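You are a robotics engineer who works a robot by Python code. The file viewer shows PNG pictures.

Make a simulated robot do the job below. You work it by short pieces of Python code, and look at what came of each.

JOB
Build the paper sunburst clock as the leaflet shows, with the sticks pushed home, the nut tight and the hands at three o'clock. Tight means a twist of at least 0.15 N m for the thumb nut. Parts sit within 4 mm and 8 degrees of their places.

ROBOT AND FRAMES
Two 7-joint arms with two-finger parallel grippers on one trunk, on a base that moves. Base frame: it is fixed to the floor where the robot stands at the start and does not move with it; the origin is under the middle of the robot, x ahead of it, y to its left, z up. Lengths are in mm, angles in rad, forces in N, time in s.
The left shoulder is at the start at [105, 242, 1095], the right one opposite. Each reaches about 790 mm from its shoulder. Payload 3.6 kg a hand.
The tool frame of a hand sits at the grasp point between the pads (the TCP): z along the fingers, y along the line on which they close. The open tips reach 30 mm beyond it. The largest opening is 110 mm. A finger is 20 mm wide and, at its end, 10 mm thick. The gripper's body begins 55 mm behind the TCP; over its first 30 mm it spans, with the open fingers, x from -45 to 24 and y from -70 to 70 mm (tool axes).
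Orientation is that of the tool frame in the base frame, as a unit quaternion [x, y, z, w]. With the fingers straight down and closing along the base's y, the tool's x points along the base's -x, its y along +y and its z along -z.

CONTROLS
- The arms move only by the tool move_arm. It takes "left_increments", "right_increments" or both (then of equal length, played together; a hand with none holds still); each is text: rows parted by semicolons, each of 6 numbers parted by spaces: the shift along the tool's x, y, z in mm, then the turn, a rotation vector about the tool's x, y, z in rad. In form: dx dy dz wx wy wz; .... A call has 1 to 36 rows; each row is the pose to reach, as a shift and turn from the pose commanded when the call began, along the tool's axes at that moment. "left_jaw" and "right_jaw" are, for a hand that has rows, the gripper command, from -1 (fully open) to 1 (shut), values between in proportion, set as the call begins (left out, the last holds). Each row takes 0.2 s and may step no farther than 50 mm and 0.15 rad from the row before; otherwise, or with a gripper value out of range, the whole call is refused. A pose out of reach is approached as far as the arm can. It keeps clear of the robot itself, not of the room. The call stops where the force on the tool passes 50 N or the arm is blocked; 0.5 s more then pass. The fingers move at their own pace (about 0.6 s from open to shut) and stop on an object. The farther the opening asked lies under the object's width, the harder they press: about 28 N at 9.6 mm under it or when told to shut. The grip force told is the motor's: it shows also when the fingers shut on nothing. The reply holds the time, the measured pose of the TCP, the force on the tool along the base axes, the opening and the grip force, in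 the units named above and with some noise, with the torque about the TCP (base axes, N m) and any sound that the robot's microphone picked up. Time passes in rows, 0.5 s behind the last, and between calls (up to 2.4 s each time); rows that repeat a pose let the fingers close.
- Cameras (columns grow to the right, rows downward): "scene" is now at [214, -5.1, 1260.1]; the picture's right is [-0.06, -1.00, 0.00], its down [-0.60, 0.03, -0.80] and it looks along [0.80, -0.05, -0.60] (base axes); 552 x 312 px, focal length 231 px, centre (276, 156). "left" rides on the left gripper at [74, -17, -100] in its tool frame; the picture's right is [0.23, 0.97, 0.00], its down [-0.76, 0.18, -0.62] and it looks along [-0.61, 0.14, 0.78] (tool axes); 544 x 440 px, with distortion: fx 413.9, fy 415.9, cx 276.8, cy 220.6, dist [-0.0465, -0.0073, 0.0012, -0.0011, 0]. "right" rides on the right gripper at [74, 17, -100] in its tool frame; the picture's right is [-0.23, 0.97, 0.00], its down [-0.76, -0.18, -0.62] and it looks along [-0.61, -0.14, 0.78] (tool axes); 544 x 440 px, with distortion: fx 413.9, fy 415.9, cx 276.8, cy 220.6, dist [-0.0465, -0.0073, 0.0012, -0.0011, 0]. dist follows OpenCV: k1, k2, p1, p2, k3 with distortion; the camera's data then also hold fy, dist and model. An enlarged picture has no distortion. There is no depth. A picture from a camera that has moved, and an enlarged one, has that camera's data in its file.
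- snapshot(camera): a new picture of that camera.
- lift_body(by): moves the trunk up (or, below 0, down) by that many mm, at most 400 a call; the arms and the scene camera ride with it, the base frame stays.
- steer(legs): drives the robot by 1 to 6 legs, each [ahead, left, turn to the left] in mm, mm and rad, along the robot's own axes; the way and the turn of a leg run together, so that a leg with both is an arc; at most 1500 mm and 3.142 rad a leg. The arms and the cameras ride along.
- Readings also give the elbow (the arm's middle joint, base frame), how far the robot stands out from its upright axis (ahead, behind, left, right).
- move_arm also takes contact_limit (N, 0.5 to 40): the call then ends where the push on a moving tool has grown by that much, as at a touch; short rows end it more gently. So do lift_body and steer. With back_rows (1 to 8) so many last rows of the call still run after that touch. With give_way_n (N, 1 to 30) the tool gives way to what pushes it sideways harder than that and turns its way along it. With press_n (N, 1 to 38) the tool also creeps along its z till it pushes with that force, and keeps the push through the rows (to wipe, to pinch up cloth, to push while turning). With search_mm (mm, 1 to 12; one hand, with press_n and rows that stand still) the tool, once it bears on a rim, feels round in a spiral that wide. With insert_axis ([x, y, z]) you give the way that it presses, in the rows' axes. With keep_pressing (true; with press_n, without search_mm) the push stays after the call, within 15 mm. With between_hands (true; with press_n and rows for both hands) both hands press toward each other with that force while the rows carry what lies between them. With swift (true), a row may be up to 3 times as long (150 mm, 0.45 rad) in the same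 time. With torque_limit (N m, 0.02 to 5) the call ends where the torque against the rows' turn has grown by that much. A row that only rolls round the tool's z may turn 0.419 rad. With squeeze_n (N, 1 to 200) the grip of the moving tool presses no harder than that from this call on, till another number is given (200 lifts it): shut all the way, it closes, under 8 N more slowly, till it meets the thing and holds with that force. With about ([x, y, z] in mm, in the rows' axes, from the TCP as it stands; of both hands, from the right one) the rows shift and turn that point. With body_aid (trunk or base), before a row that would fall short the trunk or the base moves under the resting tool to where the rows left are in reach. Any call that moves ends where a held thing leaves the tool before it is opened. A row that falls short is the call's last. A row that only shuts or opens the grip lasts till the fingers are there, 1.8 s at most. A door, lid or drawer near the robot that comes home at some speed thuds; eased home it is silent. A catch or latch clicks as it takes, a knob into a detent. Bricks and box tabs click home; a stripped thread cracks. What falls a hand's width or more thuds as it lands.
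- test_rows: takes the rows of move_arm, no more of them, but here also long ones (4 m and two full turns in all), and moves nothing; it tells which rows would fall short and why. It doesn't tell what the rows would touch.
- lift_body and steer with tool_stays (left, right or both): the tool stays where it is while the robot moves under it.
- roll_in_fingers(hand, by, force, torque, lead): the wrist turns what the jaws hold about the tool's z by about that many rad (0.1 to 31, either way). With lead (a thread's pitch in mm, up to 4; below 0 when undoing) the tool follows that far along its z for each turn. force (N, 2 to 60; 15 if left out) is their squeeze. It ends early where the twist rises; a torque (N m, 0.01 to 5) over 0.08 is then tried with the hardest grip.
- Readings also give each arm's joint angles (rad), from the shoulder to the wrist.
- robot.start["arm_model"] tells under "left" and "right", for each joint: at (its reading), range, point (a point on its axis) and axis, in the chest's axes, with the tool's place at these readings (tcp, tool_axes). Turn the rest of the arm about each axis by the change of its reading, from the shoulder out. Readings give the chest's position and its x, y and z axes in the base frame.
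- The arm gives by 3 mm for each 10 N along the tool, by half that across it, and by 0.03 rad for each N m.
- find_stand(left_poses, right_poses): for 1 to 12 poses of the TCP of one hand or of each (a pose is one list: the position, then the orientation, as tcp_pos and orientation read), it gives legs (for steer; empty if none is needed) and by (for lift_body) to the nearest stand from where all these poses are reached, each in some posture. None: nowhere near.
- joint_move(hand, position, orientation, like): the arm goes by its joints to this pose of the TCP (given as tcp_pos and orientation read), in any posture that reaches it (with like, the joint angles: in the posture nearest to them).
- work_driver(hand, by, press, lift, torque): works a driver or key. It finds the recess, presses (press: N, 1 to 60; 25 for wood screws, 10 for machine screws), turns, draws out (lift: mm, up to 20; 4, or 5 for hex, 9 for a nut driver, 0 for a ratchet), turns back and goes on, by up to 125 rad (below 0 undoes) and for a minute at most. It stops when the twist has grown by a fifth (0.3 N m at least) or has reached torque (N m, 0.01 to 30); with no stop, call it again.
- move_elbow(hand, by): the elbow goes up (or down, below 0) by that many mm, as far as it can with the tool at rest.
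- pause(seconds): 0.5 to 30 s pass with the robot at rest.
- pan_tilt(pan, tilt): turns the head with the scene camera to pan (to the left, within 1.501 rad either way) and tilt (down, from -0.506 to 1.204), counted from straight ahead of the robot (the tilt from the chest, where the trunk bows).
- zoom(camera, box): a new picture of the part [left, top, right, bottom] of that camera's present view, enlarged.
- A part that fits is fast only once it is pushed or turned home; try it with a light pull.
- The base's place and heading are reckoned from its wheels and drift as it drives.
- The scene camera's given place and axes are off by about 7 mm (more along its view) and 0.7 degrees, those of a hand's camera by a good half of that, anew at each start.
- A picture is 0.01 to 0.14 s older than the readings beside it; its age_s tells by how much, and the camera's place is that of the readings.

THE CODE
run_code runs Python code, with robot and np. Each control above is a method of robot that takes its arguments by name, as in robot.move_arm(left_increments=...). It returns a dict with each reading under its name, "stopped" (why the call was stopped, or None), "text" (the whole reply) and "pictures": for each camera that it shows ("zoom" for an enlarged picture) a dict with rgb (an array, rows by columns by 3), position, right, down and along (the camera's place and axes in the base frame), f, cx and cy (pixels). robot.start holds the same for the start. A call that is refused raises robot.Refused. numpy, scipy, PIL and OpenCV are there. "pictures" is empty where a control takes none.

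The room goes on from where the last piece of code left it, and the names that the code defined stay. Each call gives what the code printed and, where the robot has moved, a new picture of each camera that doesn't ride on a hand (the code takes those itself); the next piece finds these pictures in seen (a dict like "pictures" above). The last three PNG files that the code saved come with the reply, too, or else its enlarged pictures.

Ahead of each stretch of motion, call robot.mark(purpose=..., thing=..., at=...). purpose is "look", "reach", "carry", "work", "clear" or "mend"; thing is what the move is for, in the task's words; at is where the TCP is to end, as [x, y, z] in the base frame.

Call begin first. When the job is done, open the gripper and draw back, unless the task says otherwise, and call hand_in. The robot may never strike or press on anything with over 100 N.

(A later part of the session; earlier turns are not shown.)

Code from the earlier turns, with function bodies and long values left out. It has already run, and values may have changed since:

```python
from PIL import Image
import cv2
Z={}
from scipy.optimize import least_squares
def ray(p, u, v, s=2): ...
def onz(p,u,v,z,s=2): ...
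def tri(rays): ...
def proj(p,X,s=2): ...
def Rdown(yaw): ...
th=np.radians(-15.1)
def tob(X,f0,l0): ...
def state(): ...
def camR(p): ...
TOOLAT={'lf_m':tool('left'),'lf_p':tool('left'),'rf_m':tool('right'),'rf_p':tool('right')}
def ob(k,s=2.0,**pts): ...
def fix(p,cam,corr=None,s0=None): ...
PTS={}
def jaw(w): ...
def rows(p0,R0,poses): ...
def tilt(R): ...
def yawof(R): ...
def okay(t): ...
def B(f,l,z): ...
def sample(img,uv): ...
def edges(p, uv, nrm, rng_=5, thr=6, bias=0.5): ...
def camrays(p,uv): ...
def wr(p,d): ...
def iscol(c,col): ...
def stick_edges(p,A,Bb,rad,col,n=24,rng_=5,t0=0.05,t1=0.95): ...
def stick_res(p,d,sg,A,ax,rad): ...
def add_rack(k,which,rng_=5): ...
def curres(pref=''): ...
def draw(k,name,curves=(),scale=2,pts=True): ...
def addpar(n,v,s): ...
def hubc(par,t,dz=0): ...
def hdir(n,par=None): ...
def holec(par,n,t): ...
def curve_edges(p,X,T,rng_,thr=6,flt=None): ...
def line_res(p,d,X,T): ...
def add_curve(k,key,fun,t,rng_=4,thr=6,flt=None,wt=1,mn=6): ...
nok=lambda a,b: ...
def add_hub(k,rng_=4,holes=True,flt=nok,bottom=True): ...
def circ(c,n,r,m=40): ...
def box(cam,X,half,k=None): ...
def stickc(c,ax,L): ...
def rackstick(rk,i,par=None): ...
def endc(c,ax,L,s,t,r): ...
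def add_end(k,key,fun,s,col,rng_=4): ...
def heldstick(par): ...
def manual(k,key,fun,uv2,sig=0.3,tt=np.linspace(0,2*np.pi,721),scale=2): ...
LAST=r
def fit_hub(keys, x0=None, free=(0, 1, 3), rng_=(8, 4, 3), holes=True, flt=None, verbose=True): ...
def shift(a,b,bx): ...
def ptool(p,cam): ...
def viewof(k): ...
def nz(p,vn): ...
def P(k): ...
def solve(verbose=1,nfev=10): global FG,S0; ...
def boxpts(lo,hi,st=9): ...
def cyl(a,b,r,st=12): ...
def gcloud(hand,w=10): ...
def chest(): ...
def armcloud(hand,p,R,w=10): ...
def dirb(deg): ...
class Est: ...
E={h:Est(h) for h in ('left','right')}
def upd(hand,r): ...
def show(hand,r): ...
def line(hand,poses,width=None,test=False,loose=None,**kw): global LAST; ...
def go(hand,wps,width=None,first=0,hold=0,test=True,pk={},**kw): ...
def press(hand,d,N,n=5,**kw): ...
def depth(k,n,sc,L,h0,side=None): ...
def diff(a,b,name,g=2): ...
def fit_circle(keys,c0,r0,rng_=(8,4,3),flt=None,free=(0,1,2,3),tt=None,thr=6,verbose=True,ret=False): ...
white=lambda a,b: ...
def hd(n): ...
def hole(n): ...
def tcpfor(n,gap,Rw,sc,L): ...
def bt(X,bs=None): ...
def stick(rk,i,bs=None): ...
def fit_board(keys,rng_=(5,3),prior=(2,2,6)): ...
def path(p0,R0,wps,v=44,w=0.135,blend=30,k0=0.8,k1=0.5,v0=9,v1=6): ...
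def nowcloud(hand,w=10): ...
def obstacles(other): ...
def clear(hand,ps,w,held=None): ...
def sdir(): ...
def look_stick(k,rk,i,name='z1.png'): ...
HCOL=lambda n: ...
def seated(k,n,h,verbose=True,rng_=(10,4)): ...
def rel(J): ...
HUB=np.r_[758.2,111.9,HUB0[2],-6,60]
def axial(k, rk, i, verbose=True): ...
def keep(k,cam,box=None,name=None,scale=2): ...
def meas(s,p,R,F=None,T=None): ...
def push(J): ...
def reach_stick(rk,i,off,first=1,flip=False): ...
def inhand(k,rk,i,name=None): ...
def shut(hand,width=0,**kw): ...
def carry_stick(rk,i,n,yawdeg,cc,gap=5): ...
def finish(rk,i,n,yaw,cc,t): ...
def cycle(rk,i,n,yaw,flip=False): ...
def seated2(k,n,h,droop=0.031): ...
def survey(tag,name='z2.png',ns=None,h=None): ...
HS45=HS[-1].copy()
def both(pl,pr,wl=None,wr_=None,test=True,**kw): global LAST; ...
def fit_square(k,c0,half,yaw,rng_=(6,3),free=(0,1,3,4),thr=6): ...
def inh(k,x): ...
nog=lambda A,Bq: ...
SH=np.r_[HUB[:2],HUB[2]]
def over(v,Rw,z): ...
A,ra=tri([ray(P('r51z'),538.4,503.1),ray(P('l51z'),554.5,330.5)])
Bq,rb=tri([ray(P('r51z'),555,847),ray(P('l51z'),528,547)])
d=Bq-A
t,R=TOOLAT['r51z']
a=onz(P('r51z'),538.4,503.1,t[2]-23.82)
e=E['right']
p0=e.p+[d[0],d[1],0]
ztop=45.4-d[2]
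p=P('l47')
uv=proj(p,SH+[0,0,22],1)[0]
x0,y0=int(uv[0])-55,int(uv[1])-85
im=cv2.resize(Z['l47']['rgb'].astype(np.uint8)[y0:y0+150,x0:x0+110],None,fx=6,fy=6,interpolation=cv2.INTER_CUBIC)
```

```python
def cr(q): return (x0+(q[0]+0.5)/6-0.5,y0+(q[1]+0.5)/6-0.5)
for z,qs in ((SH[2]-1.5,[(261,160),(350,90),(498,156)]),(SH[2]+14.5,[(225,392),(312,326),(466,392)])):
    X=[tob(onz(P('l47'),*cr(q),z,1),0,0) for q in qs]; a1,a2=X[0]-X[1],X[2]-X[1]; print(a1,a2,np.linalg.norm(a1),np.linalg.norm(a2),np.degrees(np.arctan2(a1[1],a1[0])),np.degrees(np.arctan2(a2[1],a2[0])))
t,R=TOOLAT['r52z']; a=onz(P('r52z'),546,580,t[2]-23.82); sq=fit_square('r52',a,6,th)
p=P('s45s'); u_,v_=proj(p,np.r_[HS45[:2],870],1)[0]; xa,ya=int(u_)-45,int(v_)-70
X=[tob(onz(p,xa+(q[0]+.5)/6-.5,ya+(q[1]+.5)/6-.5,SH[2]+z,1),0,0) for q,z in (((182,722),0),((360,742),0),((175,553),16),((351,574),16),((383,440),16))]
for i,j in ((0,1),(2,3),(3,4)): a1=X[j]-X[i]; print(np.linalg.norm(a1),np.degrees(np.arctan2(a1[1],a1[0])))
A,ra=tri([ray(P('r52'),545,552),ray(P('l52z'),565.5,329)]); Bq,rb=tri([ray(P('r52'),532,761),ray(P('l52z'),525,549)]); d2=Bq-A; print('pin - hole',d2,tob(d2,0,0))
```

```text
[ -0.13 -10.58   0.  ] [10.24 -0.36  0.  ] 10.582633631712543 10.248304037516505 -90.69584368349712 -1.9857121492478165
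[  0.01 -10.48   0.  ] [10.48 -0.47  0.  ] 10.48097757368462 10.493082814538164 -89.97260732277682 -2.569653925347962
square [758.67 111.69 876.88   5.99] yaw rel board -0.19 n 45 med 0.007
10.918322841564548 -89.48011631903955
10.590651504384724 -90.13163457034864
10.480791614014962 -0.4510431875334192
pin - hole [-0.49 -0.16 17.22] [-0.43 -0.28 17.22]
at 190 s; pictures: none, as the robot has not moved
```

```python
e=E['right']; p0=e.p+[-0.45,-0.05,0.2]
line('right',[(p0,e.R)])
robot.mark(purpose='work',thing='rosette',at=(p0-[0,0,15]).tolist())
e.P+=np.eye(3)*1.0
r=press('right',[0,0,-1],6,n=4,search_mm=2); print(r['text'][-400:])
keep('r53','right',box('right',SH+[0,0,15],70),'z1.png'); keep('l53','left',box('left',SH+[0,0,15],110),'z2.png');
```

```text
right t 190.3 p [759.  109.9 899.8] est [759.17 110.45 900.14] yaw -67.39 tilt [-0.04  0.07] F [-0.5, 0.6, -0.3]  T [0.01, 0.0, 0.01] w 33.0 g 16.4
right t 196.2 p [761.2 111.5 884.8] est [760.87 111.1  884.87] yaw -67.33 tilt [-0.02  0.15] F [-2.2, 0.0, 1.3] [0.12, 0.73, 4.2] T [0.01, 0.05, -0.02] w 33.0 g 16.9
    ['the right tool went since the first touch: [1.4, 1.2, 0.1]', 'stopped in row 4 (right hand): it sank and bears again, or is held from two sides; the commanded pose is now the measured one']
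(down, up): [-211.0, 553.0]
robot x, y, heading: [218.7, 175.2, -0.263]
stands out: [598.0, 323.0, 606.0, 301.0]
chest position: [303.0, 151.3, 1097.0]
chest axes: [[0.9378, -0.2513, -0.2393], [0.2588, 0.9659, -0.0003], [0.2312, -0.0617, 0.9709]]
head pan, tilt: [0.15, 0.7]
stopped in row 4 (right hand): it sank and bears again, or is held from two sides; the commanded pose is now the measured one
at 196 s; pictures: scene, z1.png, z2.png
```

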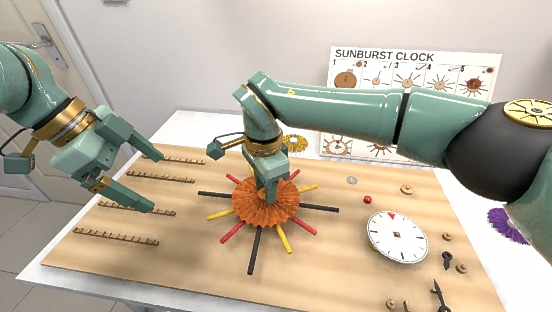

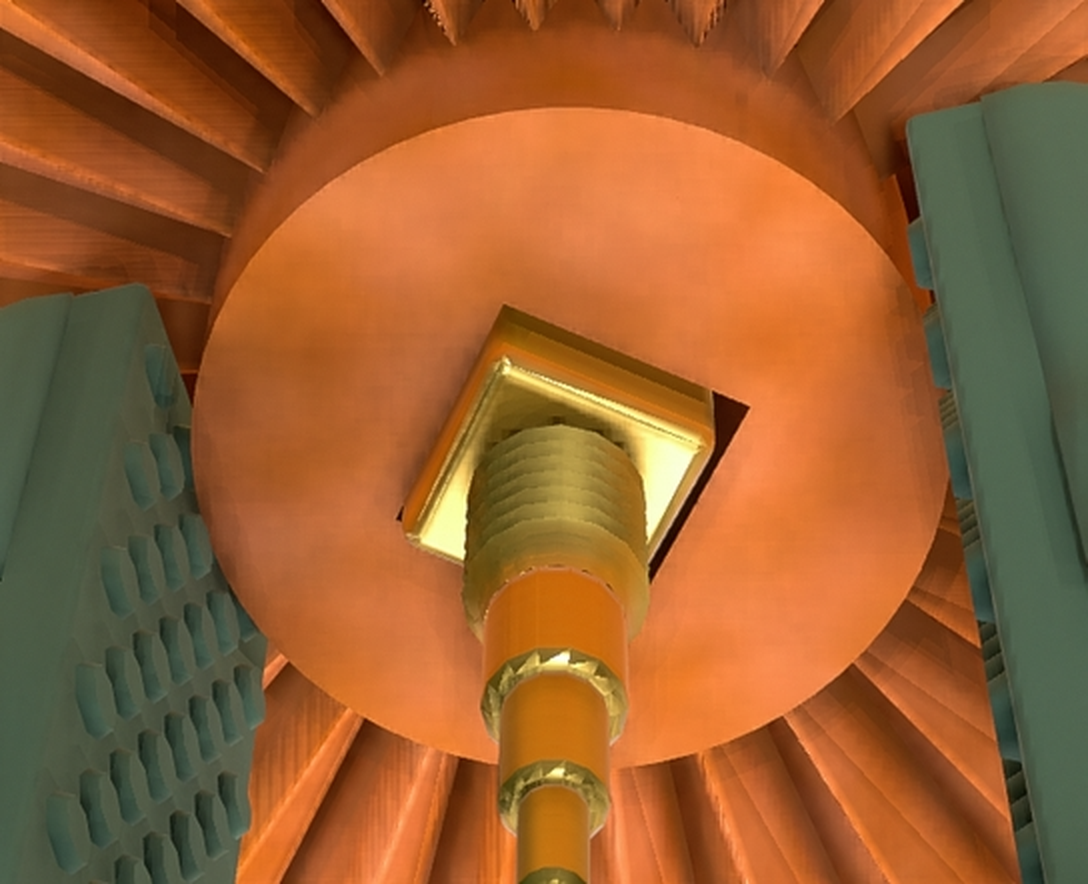

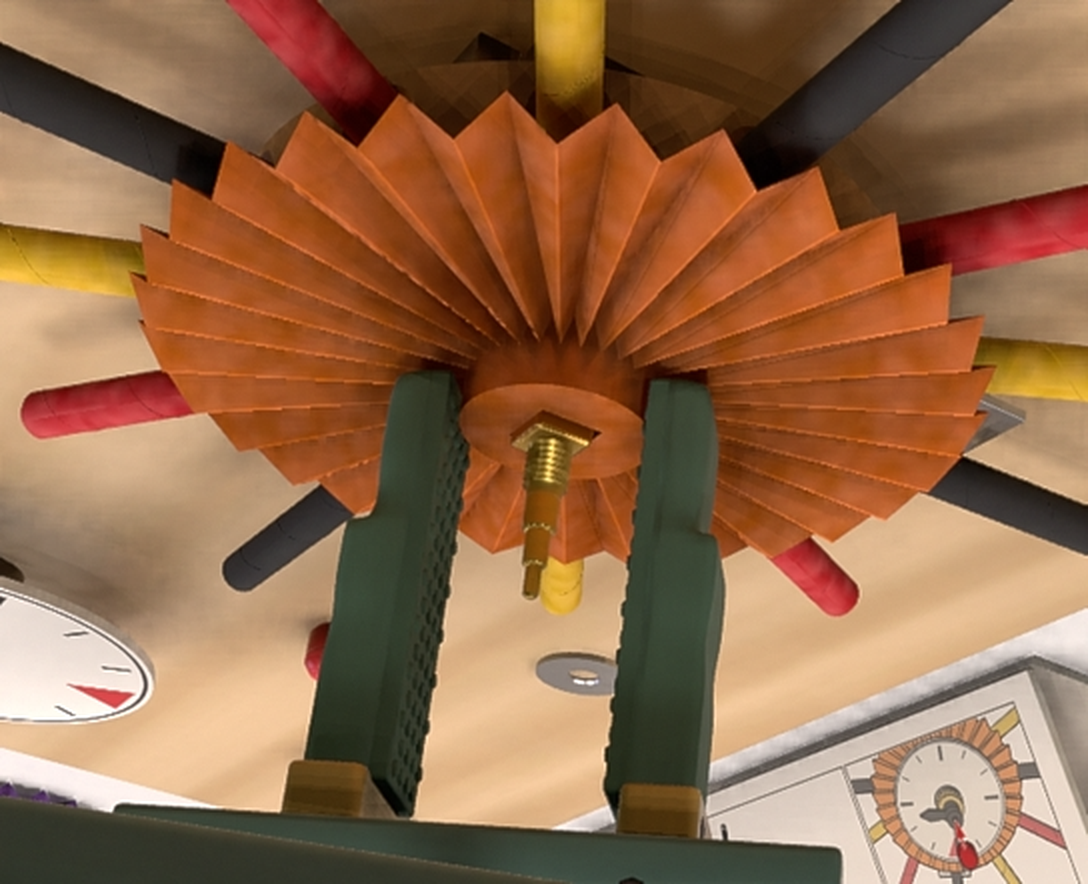

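```python
DIAL=bt(PTS['dialc']); CAP=bt(tri([ray(P('r1_b'),730,240),ray(P('s1_parts'),346,164)])[0]); print(tob(DIAL,0,0),tob(CAP,0,0))
e=E['right']; e.P+=np.eye(3)*0.5; Rd=Rdown(th-np.radians(65))
gD=np.r_[DIAL[:2],DIAL[2]+23.5]; above=gD+Rd@np.array([30,0,-62])
ps=[(e.p,e.R)]+path(e.p,e.R,[(np.r_[e.p[:2],955],e.R),(above,Rd)],blend=35)
print(len(ps),clear('right',ps,50))
robot.mark(purpose='reach',thing='dial',at=gD.tolist())
line('right',ps,width=50,test=True)
keep('r54','right',box('right',DIAL,160),'z1.png'); keep('s54','scene',[150,145,390,281],'z2.png');
```

```text
[660.87  38.53 836.52] [755.32  76.64 826.25]
12 [ 74. 152.   2.]
right t 199.2 p [ 645.3 -106.4  921.3] est [ 644.39 -107.08  921.6 ] yaw -79.84 tilt [0.09 0.08] F [-0.2, 0.1, -1.1]  T [-0.01, 0.0, 0.01] w 49.9 g 0.1
at 199 s; pictures: scene, z1.png, z2.png
```

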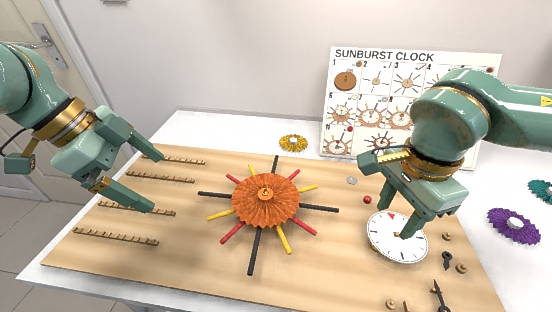

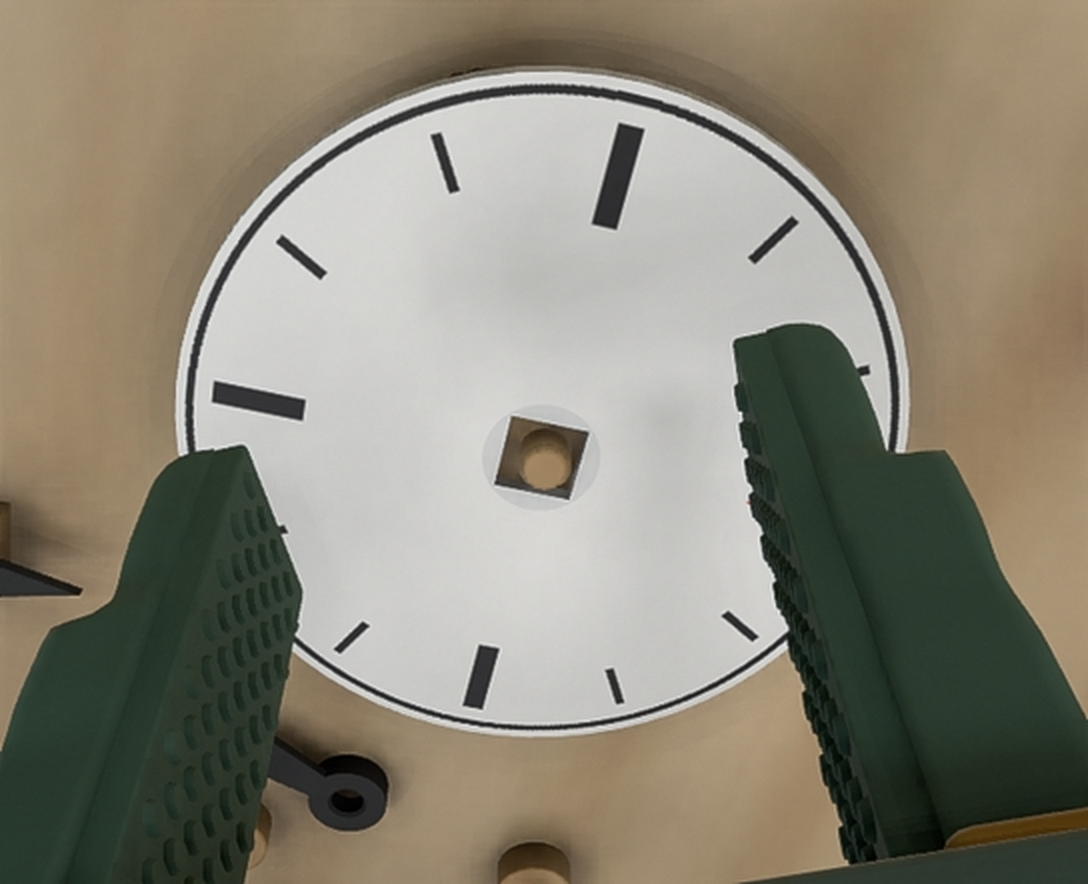

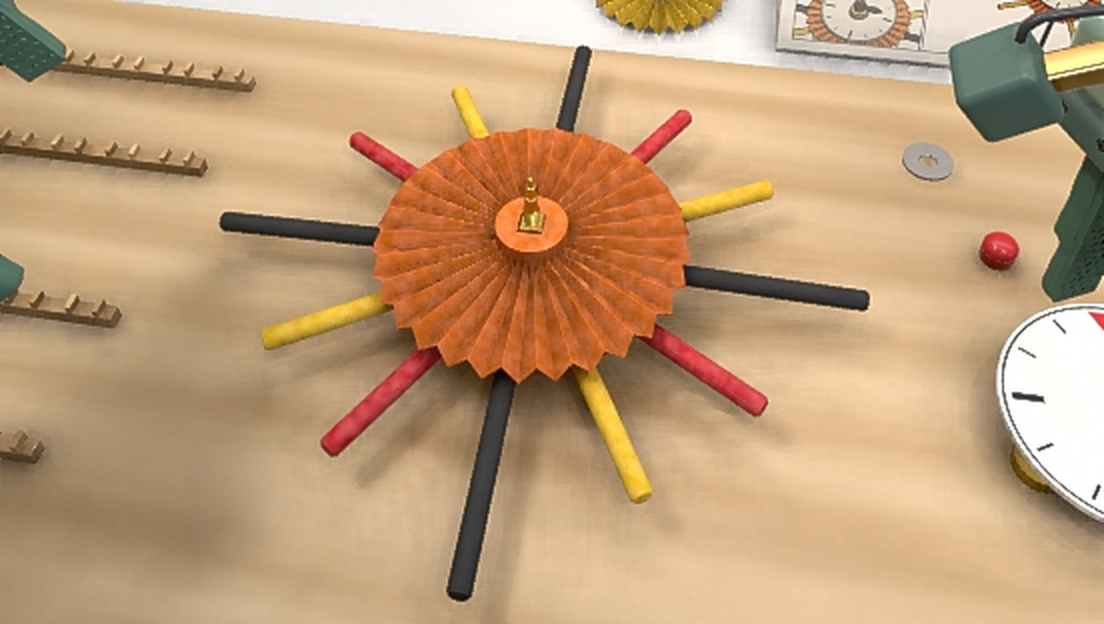

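```python
def fit_rim(k,c0,r0=55,free=(0,1,3),rngs=(8,2.5)):
    # outer edge of the white face: bright inside, darker outside
    p=P(k); x=np.r_[c0,r0].astype(float); free=list(free)
    f=lambda x,t:(x[:3]+x[3]*np.c_[np.cos(t),np.sin(t),0*t],np.c_[-np.sin(t),np.cos(t),0*t])
    t=np.linspace(0,2*np.pi,180,endpoint=False); img=p['rgb'].astype(float)
    X,T=f(x,t); o=X-x[:3]; o/=np.linalg.norm(o,axis=1,keepdims=True); s=np.arange(-3,3,0.05)
    pr=np.stack([sample(img,proj(p,X+o*a,1)) for a in s],1); b=pr[...,2]; ed=[]
    for i in range(len(t)):
        hi=b[i].max(); j=np.where(b[i]>0.9*hi)[0][-1]; lo=b[i,min(j+14,len(s)-1):].mean()
        if hi<150 or j>len(s)-16 or iscol(pr[i,-1],'g') or iscol(pr[i,0],'g') or hi-lo<50: continue
        jj=j+np.argmax(b[i,j:]<(hi+lo)/2); ed.append((t[i],X[i]+o[i]*s[jj]))
    tt=np.array([a for a,_ in ed]); d=camrays(p,proj(p,np.array([a for _,a in ed]),1))
    def res(y): x[free]=y; return line_res(p,d,*f(x,tt))
    r=least_squares(res,x[free].copy(),loss='cauchy',f_scale=0.1); x[free]=r.x; print('rim',x,'n',len(tt),'med %.2f'%np.median(np.abs(r.fun))); return x
keep('s54d','scene',box('scene',DIAL,50)); keep('r54z','right',box('right',DIAL,45),'z1.png')
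for z in (835.5,836.5,837.5):
    a=fit_rim('r54',onz(P('r54'),541,457,z)); sq=fit_square('r54z',a[:3],6,th,rng_=(8,3)); b=fit_rim('s54d',np.r_[DIAL[:2],z])
keep('l54','left',box('left',DIAL,55),'z2.png');
```

```text
rim [ 647.9  -136.97  835.5    55.24] n 138 med 0.04
square [ 647.99 -137.07  835.5     6.02] yaw rel board -0.34 n 48 med 0.004
rim [ 648.6  -135.8   835.5    55.34] n 160 med 0.04
rim [ 647.9  -136.43  836.5    54.95] n 138 med 0.04
square [ 648.   -136.53  836.5     5.99] yaw rel board -0.34 n 48 med 0.004
rim [ 648.08 -135.17  836.5    55.22] n 160 med 0.04
rim [ 647.9  -135.9   837.5    54.66] n 137 med 0.03
square [ 648.   -135.99  837.5     5.95] yaw rel board -0.33 n 48 med 0.004
rim [ 647.56 -134.54  837.5    55.07] n 158 med 0.04
at 199 s; pictures: z1.png, z2.png
```

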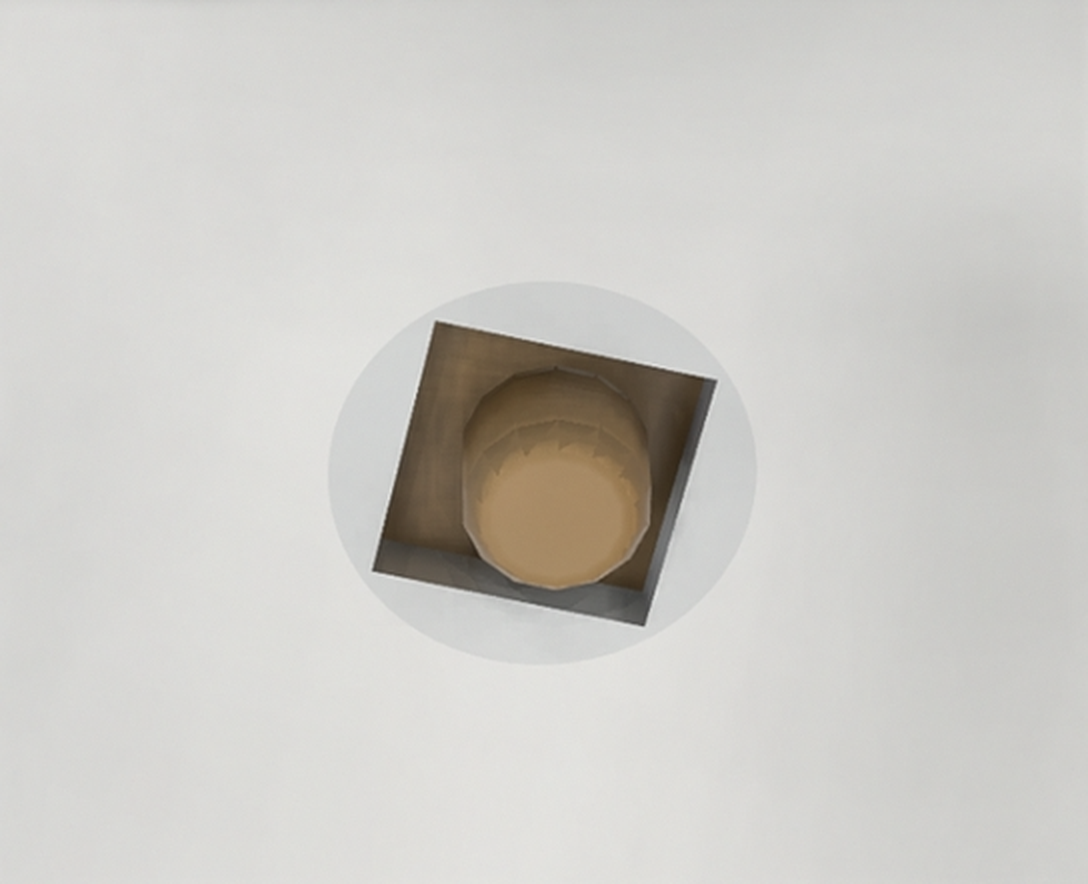

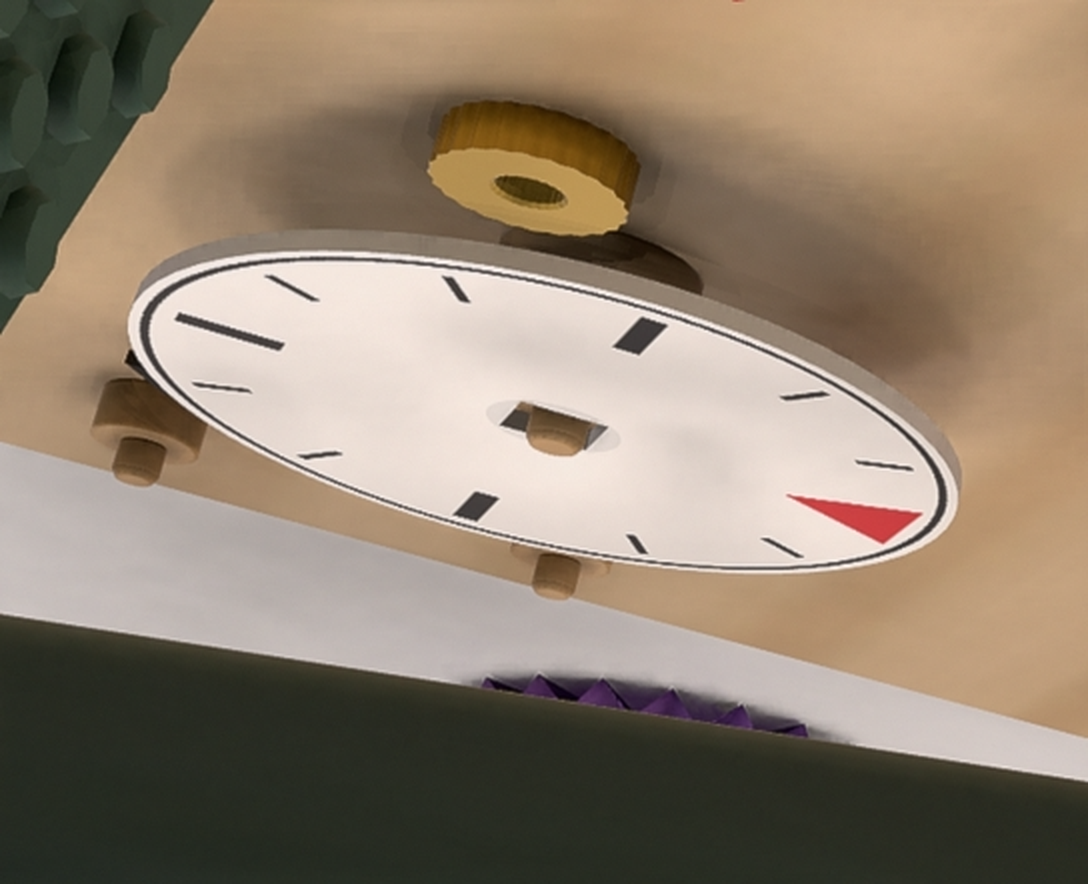

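```python
a=fit_rim('r54',onz(P('r54'),541,457,836.3)); v=inh('r54',a); e=E['right']
g=e.p+e.R@(v-np.array([-28,0,23.5]))
go('right',[(g,e.R)],width=110,pk=dict(v=16,k1=0.35))
keep('r55','right',None,'z1.png'); a=fit_rim('r55',a[:3],free=(0,1,2)); v=inh('r55',a)
keep('r55z','right',box('right',DIAL,60)); sq=fit_square('r55z',a[:3],6,th); inh('r55z',sq)
keep('l55','left',box('left',DIAL,65),'z2.png');
```

```text
rim [ 647.9  -136.54  836.3    55.01] n 138 med 0.04
   in tool [-28.65  -1.12  85.26]
right t 200.7 p [ 643.6 -107.7  859.6] est [ 643.53 -108.03  859.99] yaw -79.73 tilt [0.13 0.18] F [-0.3, -0.6, -0.4]  T [-0.01, -0.03, 0.01] w 109.9 g 0.1
rim [ 648.05 -135.04  837.04   55.  ] n 126 med 0.04
   in tool [-26.69  -0.59  23.51]
square [ 648.21 -135.2   837.04    5.99] yaw rel board -0.38 n 48 med 0.003
   in tool [-26.88  -0.47  23.51]
at 201 s; pictures: scene, z1.png, z2.png
```

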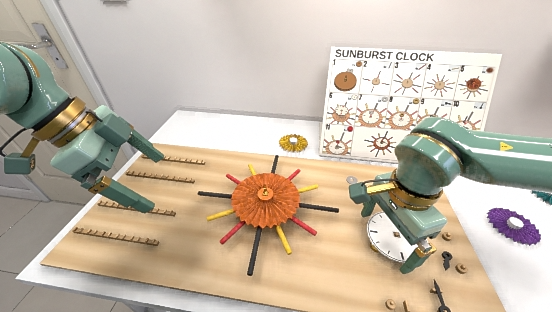

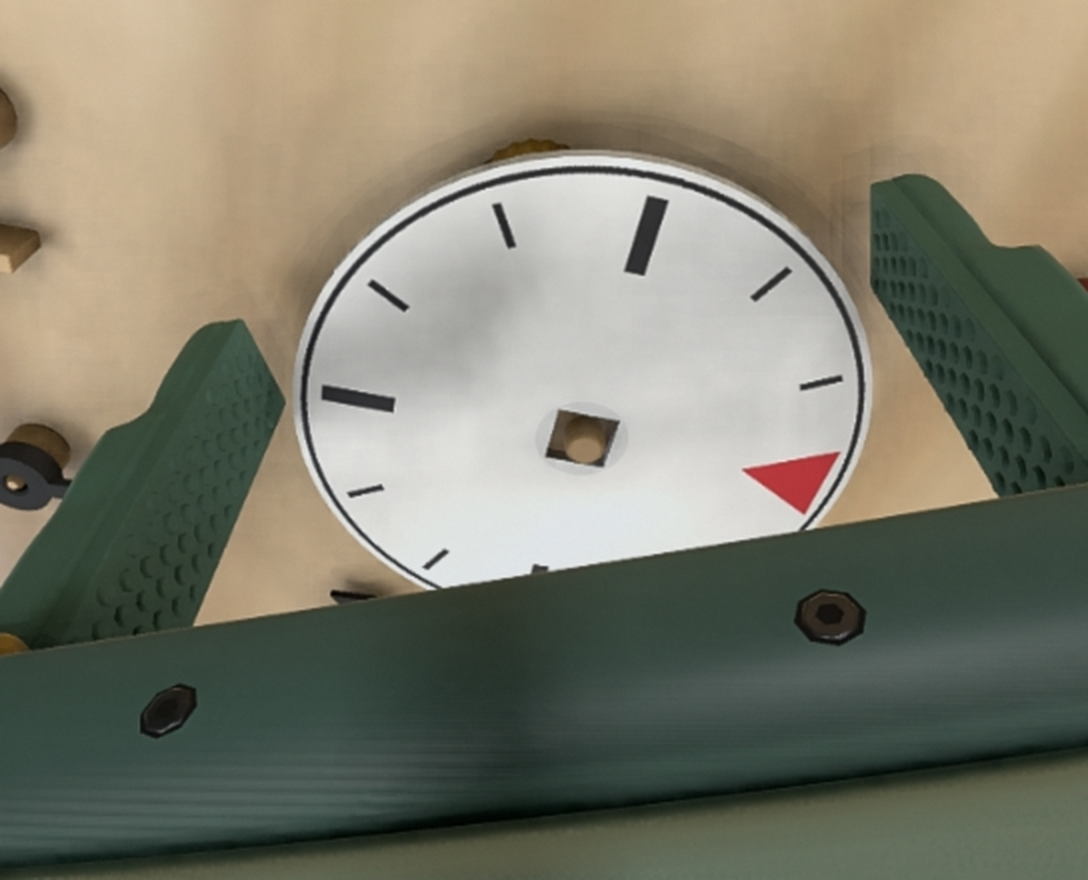

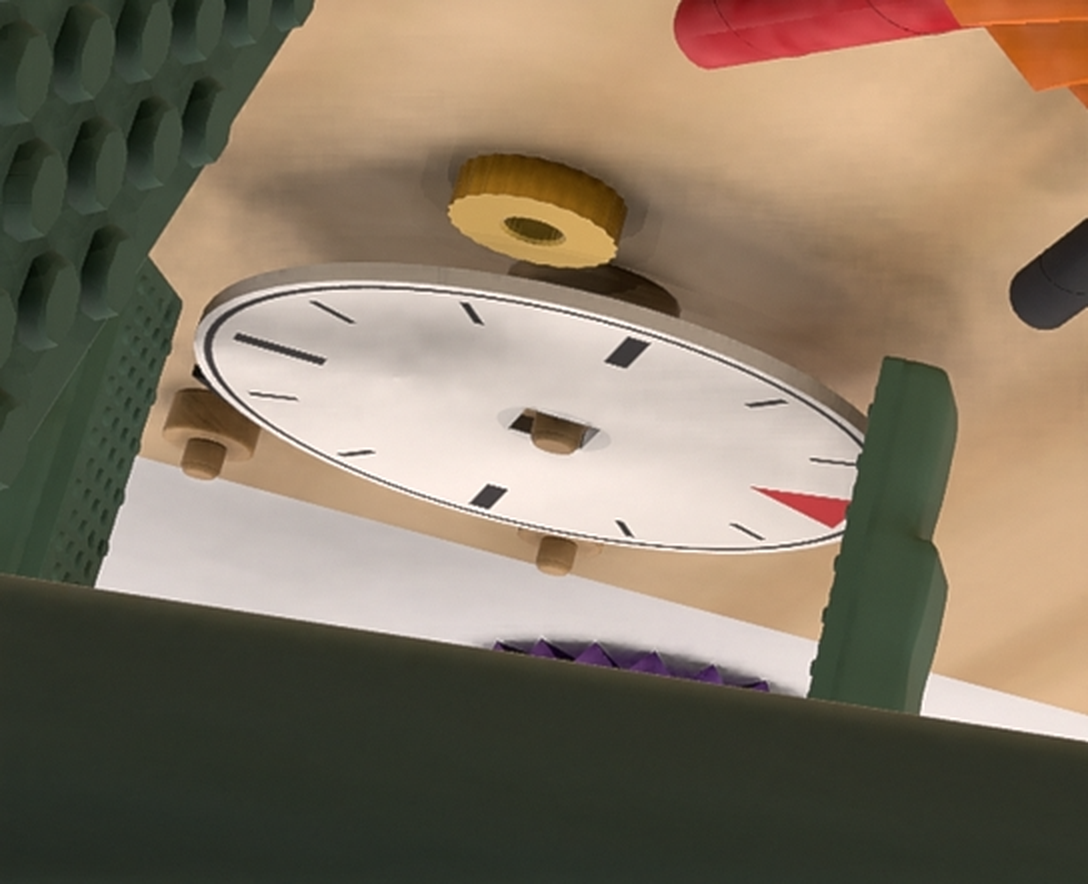

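```python
e=E['right']; p0,R0=e.p.copy(),e.R.copy()
line('right',[(p0+R0@np.array([-d,-0.55,0]),R0) for d in (3,7,10,12.5,15,17,19,21,23,25)],contact_limit=2.5)
keep('r56','right',None,'z1.png'); a=fit_rim('r56',a[:3],free=(0,1,2)); v=inh('r56',a)
keep('r56z','right',box('right',DIAL,60)); sq=fit_square('r56z',a[:3],6,th,rng_=(10,4)); inh('r56z',sq)
keep('l56','left',box('left',DIAL,65),'z2.png');
```

```text
right t 203.1 p [ 647.5 -132.3  860.1] est [ 647.27 -132.54  860.25] yaw -79.69 tilt [0.16 0.18] F [0.0, 0.4, 0.1]  T [-0.02, 0.01, 0.02] w 109.9 g 0.0
rim [ 647.15 -135.94  837.17   55.  ] n 147 med 0.03
   in tool [-4.02  0.05 24.27]
square [ 647.24 -136.13  837.17    6.  ] yaw rel board -3.70 n 48 med 0.005
   in tool [-4.22  0.1  24.27]
at 203 s; pictures: scene, z1.png, z2.png
```

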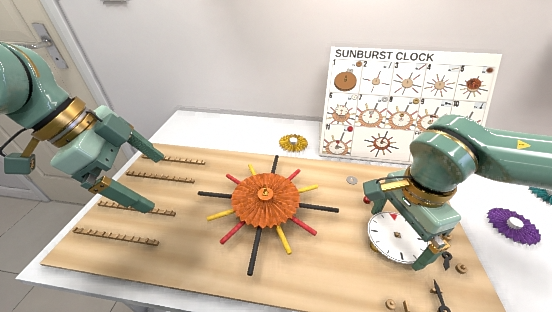

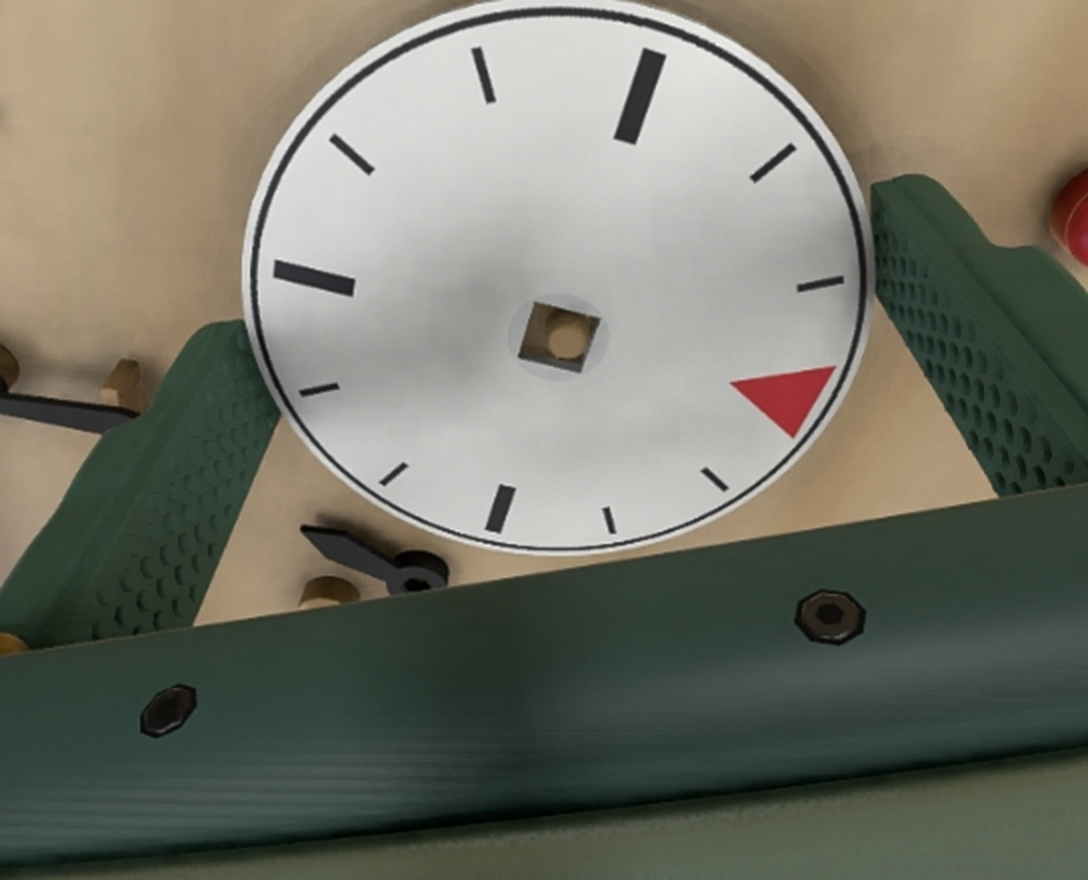

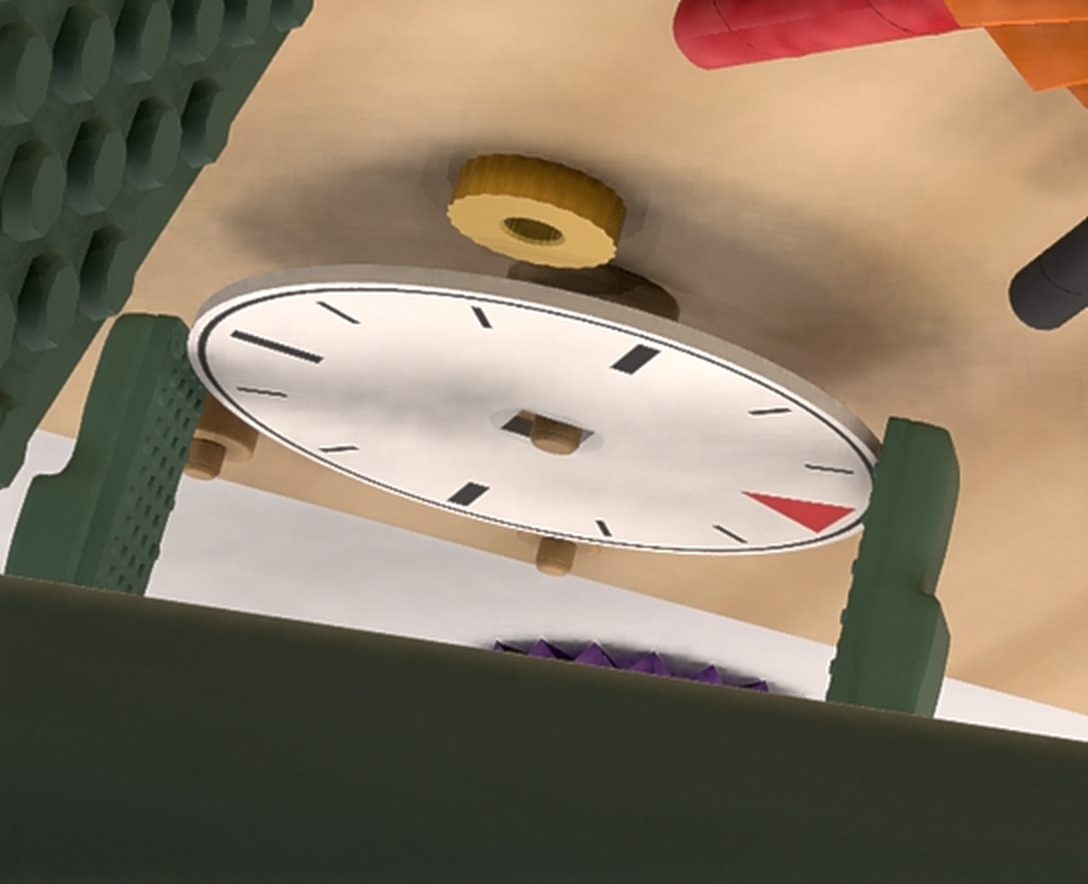

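```python
shut('right',squeeze_n=14)
keep('r57','right'); a=fit_rim('r57',a[:3],free=(0,1,2)); v=inh('r57',a)
keep('r57z','right',box('right',DIAL,60)); sq=fit_square('r57z',a[:3],6,th-0.06,rng_=(10,4)); v=inh('r57z',sq)
t,R=TOOLAT['r57z']; dyaw=sq[4]-yawof(R); print(np.degrees(dyaw))
assert LAST['right_grip_width']>107
keep('s57','scene',[210,170,324,234]); b=fit_circle(['s57'],SH+[0,0,13.4],17,free=(0,1),rng_=(6,3)); s2=fit_square('s57',SH+[0,0,16],5.5,th)
```

```text
right t 203.7 p [ 647.9 -131.1  861.1] est [ 647.21 -132.24  860.48] yaw -79.66 tilt [0.17 0.22] F [-0.7, -0.1, 1.6] [-0.17, -0.2, 0.56] T [-0.03, 0.0, 0.01] w 109.0 g 13.5
rim [ 646.76 -135.66  836.83   55.  ] n 143 med 0.05
   in tool [-3.83 -0.04 24.09]
square [ 646.93 -135.82  836.83    5.99] yaw rel board -3.50 n 48 med 0.004
   in tool [-4.02  0.1  24.08]
60.96711845595649
circle [759.97 112.01 860.89  17.  ] n 119 med 0.08
square [759.42 112.25 863.49   5.45] yaw rel board 1.43 n 46 med 0.062
at 204 s; pictures: scene, 516_zoom.png, 517_zoom.png
```

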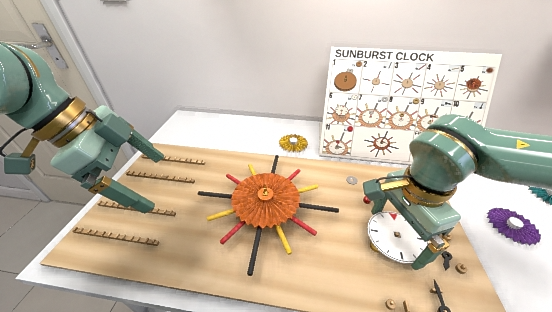

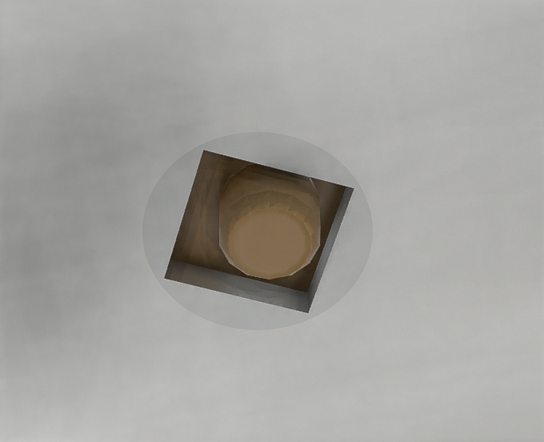

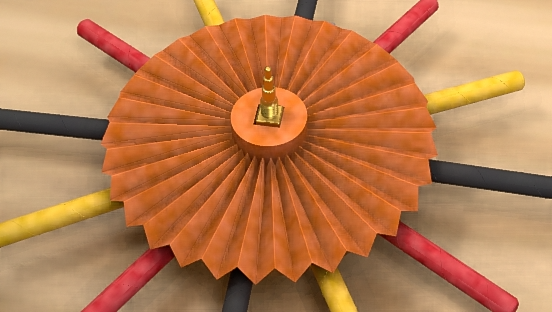

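```python
SH=np.array([759.6,111.2,HUB[2]]); Rw=Rdown(th+HUB[3]/1000+0.002-dyaw); e=E['right']; tg=over(v,Rw,53)
ps=path(e.p,e.R,[(np.r_[e.p[:2],940],e.R),(np.r_[tg[:2],945],Rw),(tg,Rw)],blend=(45,20),k1=0.45,v=38)
print(len(ps),clear('right',ps,110,circ(np.array([-4,0,27.]),[0,0,1],55,60)))
robot.mark(purpose='carry',thing='dial',at=over(v,Rw,16.5).tolist())
line('right',ps,test=True)
def hpt(v): e=E['right']; return e.p+e.R@v
keep('r58','right',box('right',hpt(v),60),'z1.png'); keep('l58','left',box('left',SH+[0,0,40],100),'z2.png');
keep('r58f','right'); t,R=TOOLAT['r58f']; a=fit_rim('r58f',t+R@v,free=(0,1,2)); inh('r58f',a); sq=fit_square('r58',a[:3],6,th); inh('r58',sq);
```

```text
13 [ 79. 148.   3.]
right t 206.6 p [760.4 115.8 923.6] est [759.32 115.28 924.42] yaw -76.34 tilt [-0.07  0.01] F [0.6, 0.1, -0.4]  T [-0.02, -0.01, -0.03] w 109.0 g 13.7
rim [760.65 111.42 901.17  55.  ] n 145 med 0.06
   in tool [-3.8   0.11 23.8 ]
square [760.71 111.36 901.17   5.99] yaw rel board -0.44 n 48 med 0.005
   in tool [-3.87  0.15 23.8 ]
at 207 s; pictures: scene, z1.png, z2.png
```

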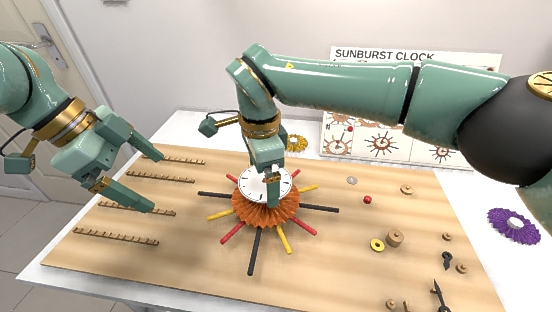

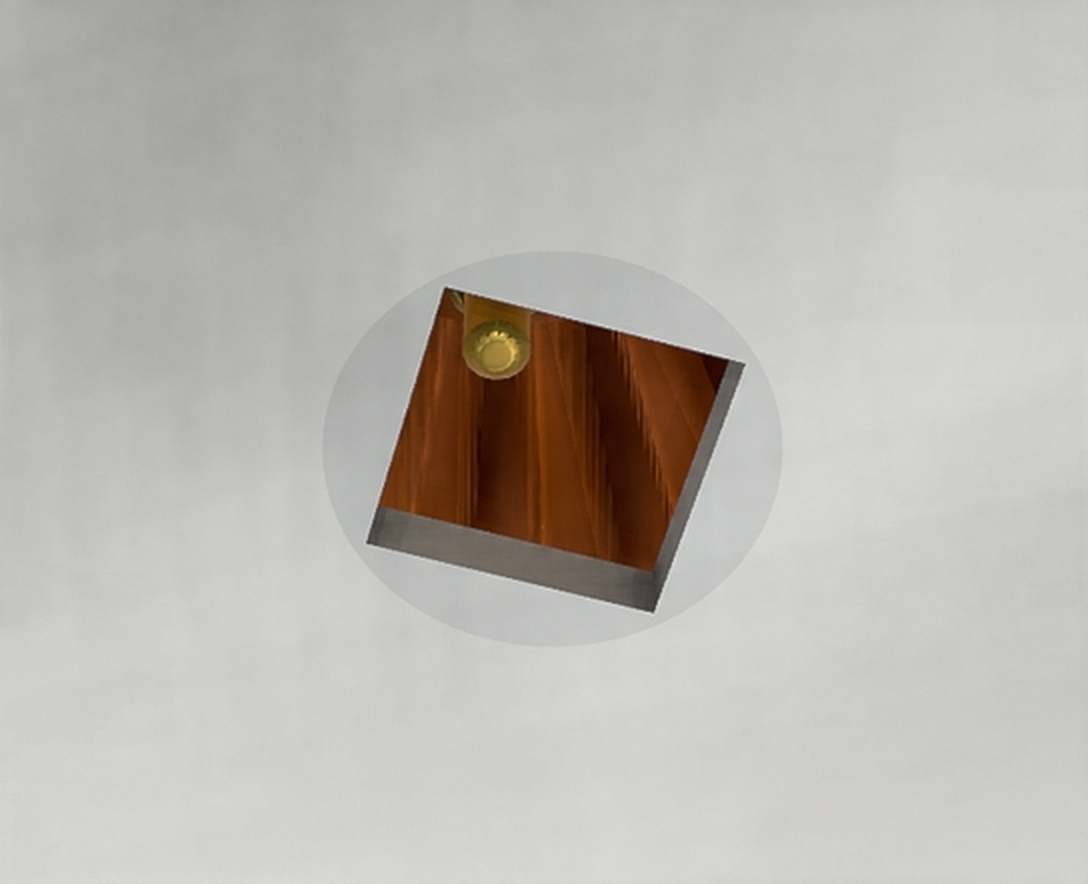

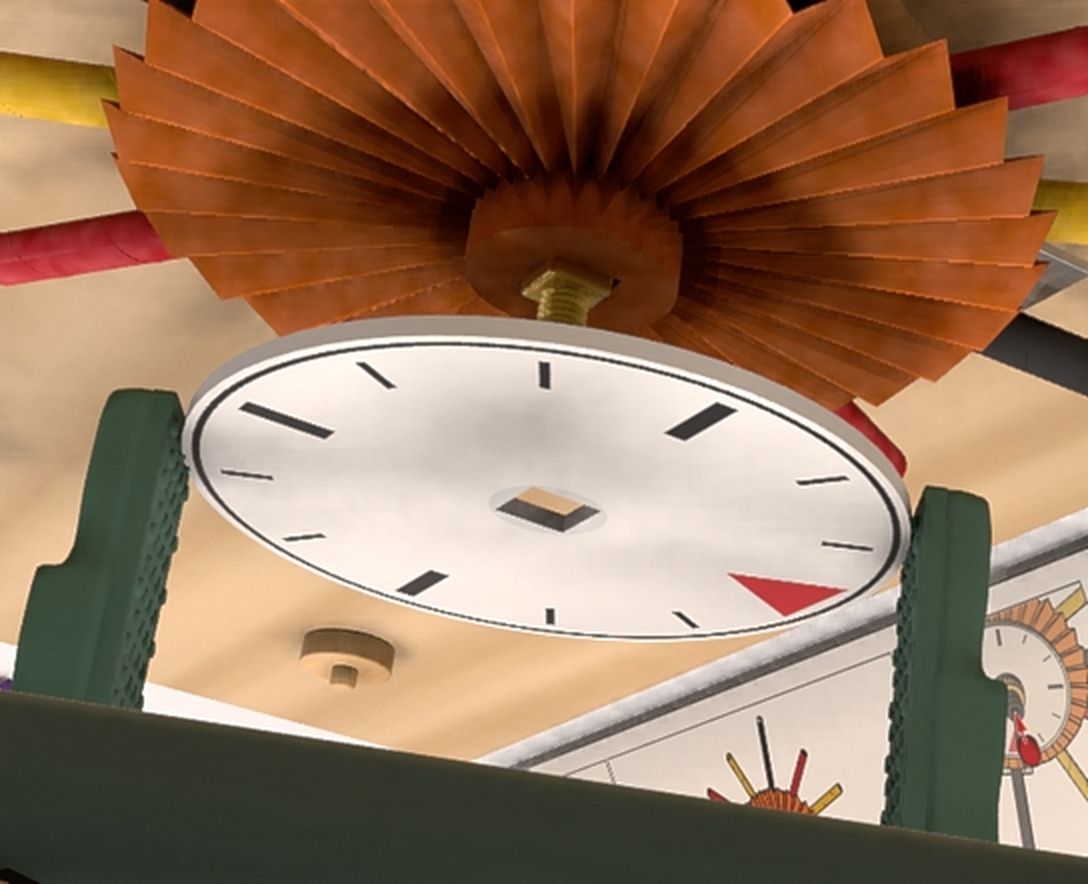

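```python
ztop=hpt(v)[2]-SH[2]; t,R=TOOLAT['r58']; A=onz(P('r58'),554,453,t[2]-23.9); Bq=onz(P('r58'),496,351,A[2]-(ztop-45.4)); d=Bq-A; print(ztop,d)
e=E['right']; p0=e.p+[d[0],d[1],0]; R0=e.R.copy()
line('right',[(p0-[0,0,ztop-z],R0) for z in (51,47,42,37,32,27,23,21)],contact_limit=2.5)
keep('r59','right',box('right',hpt(v)+[0,0,8],65),'z1.png'); keep('l59','left',box('left',SH+[0,0,28],45),'z2.png');
```

```text
52.853837165481764 [-2.33  0.2  -7.45]
right t 208.6 p [759.5 117.3 892. ] est [757.47 115.89 892.36] yaw -76.36 tilt [-0.09  0.04] F [0.2, -0.3, -0.4]  T [0.01, 0.01, -0.01] w 109.0 g 12.8
at 209 s; pictures: scene, z1.png, z2.png
```

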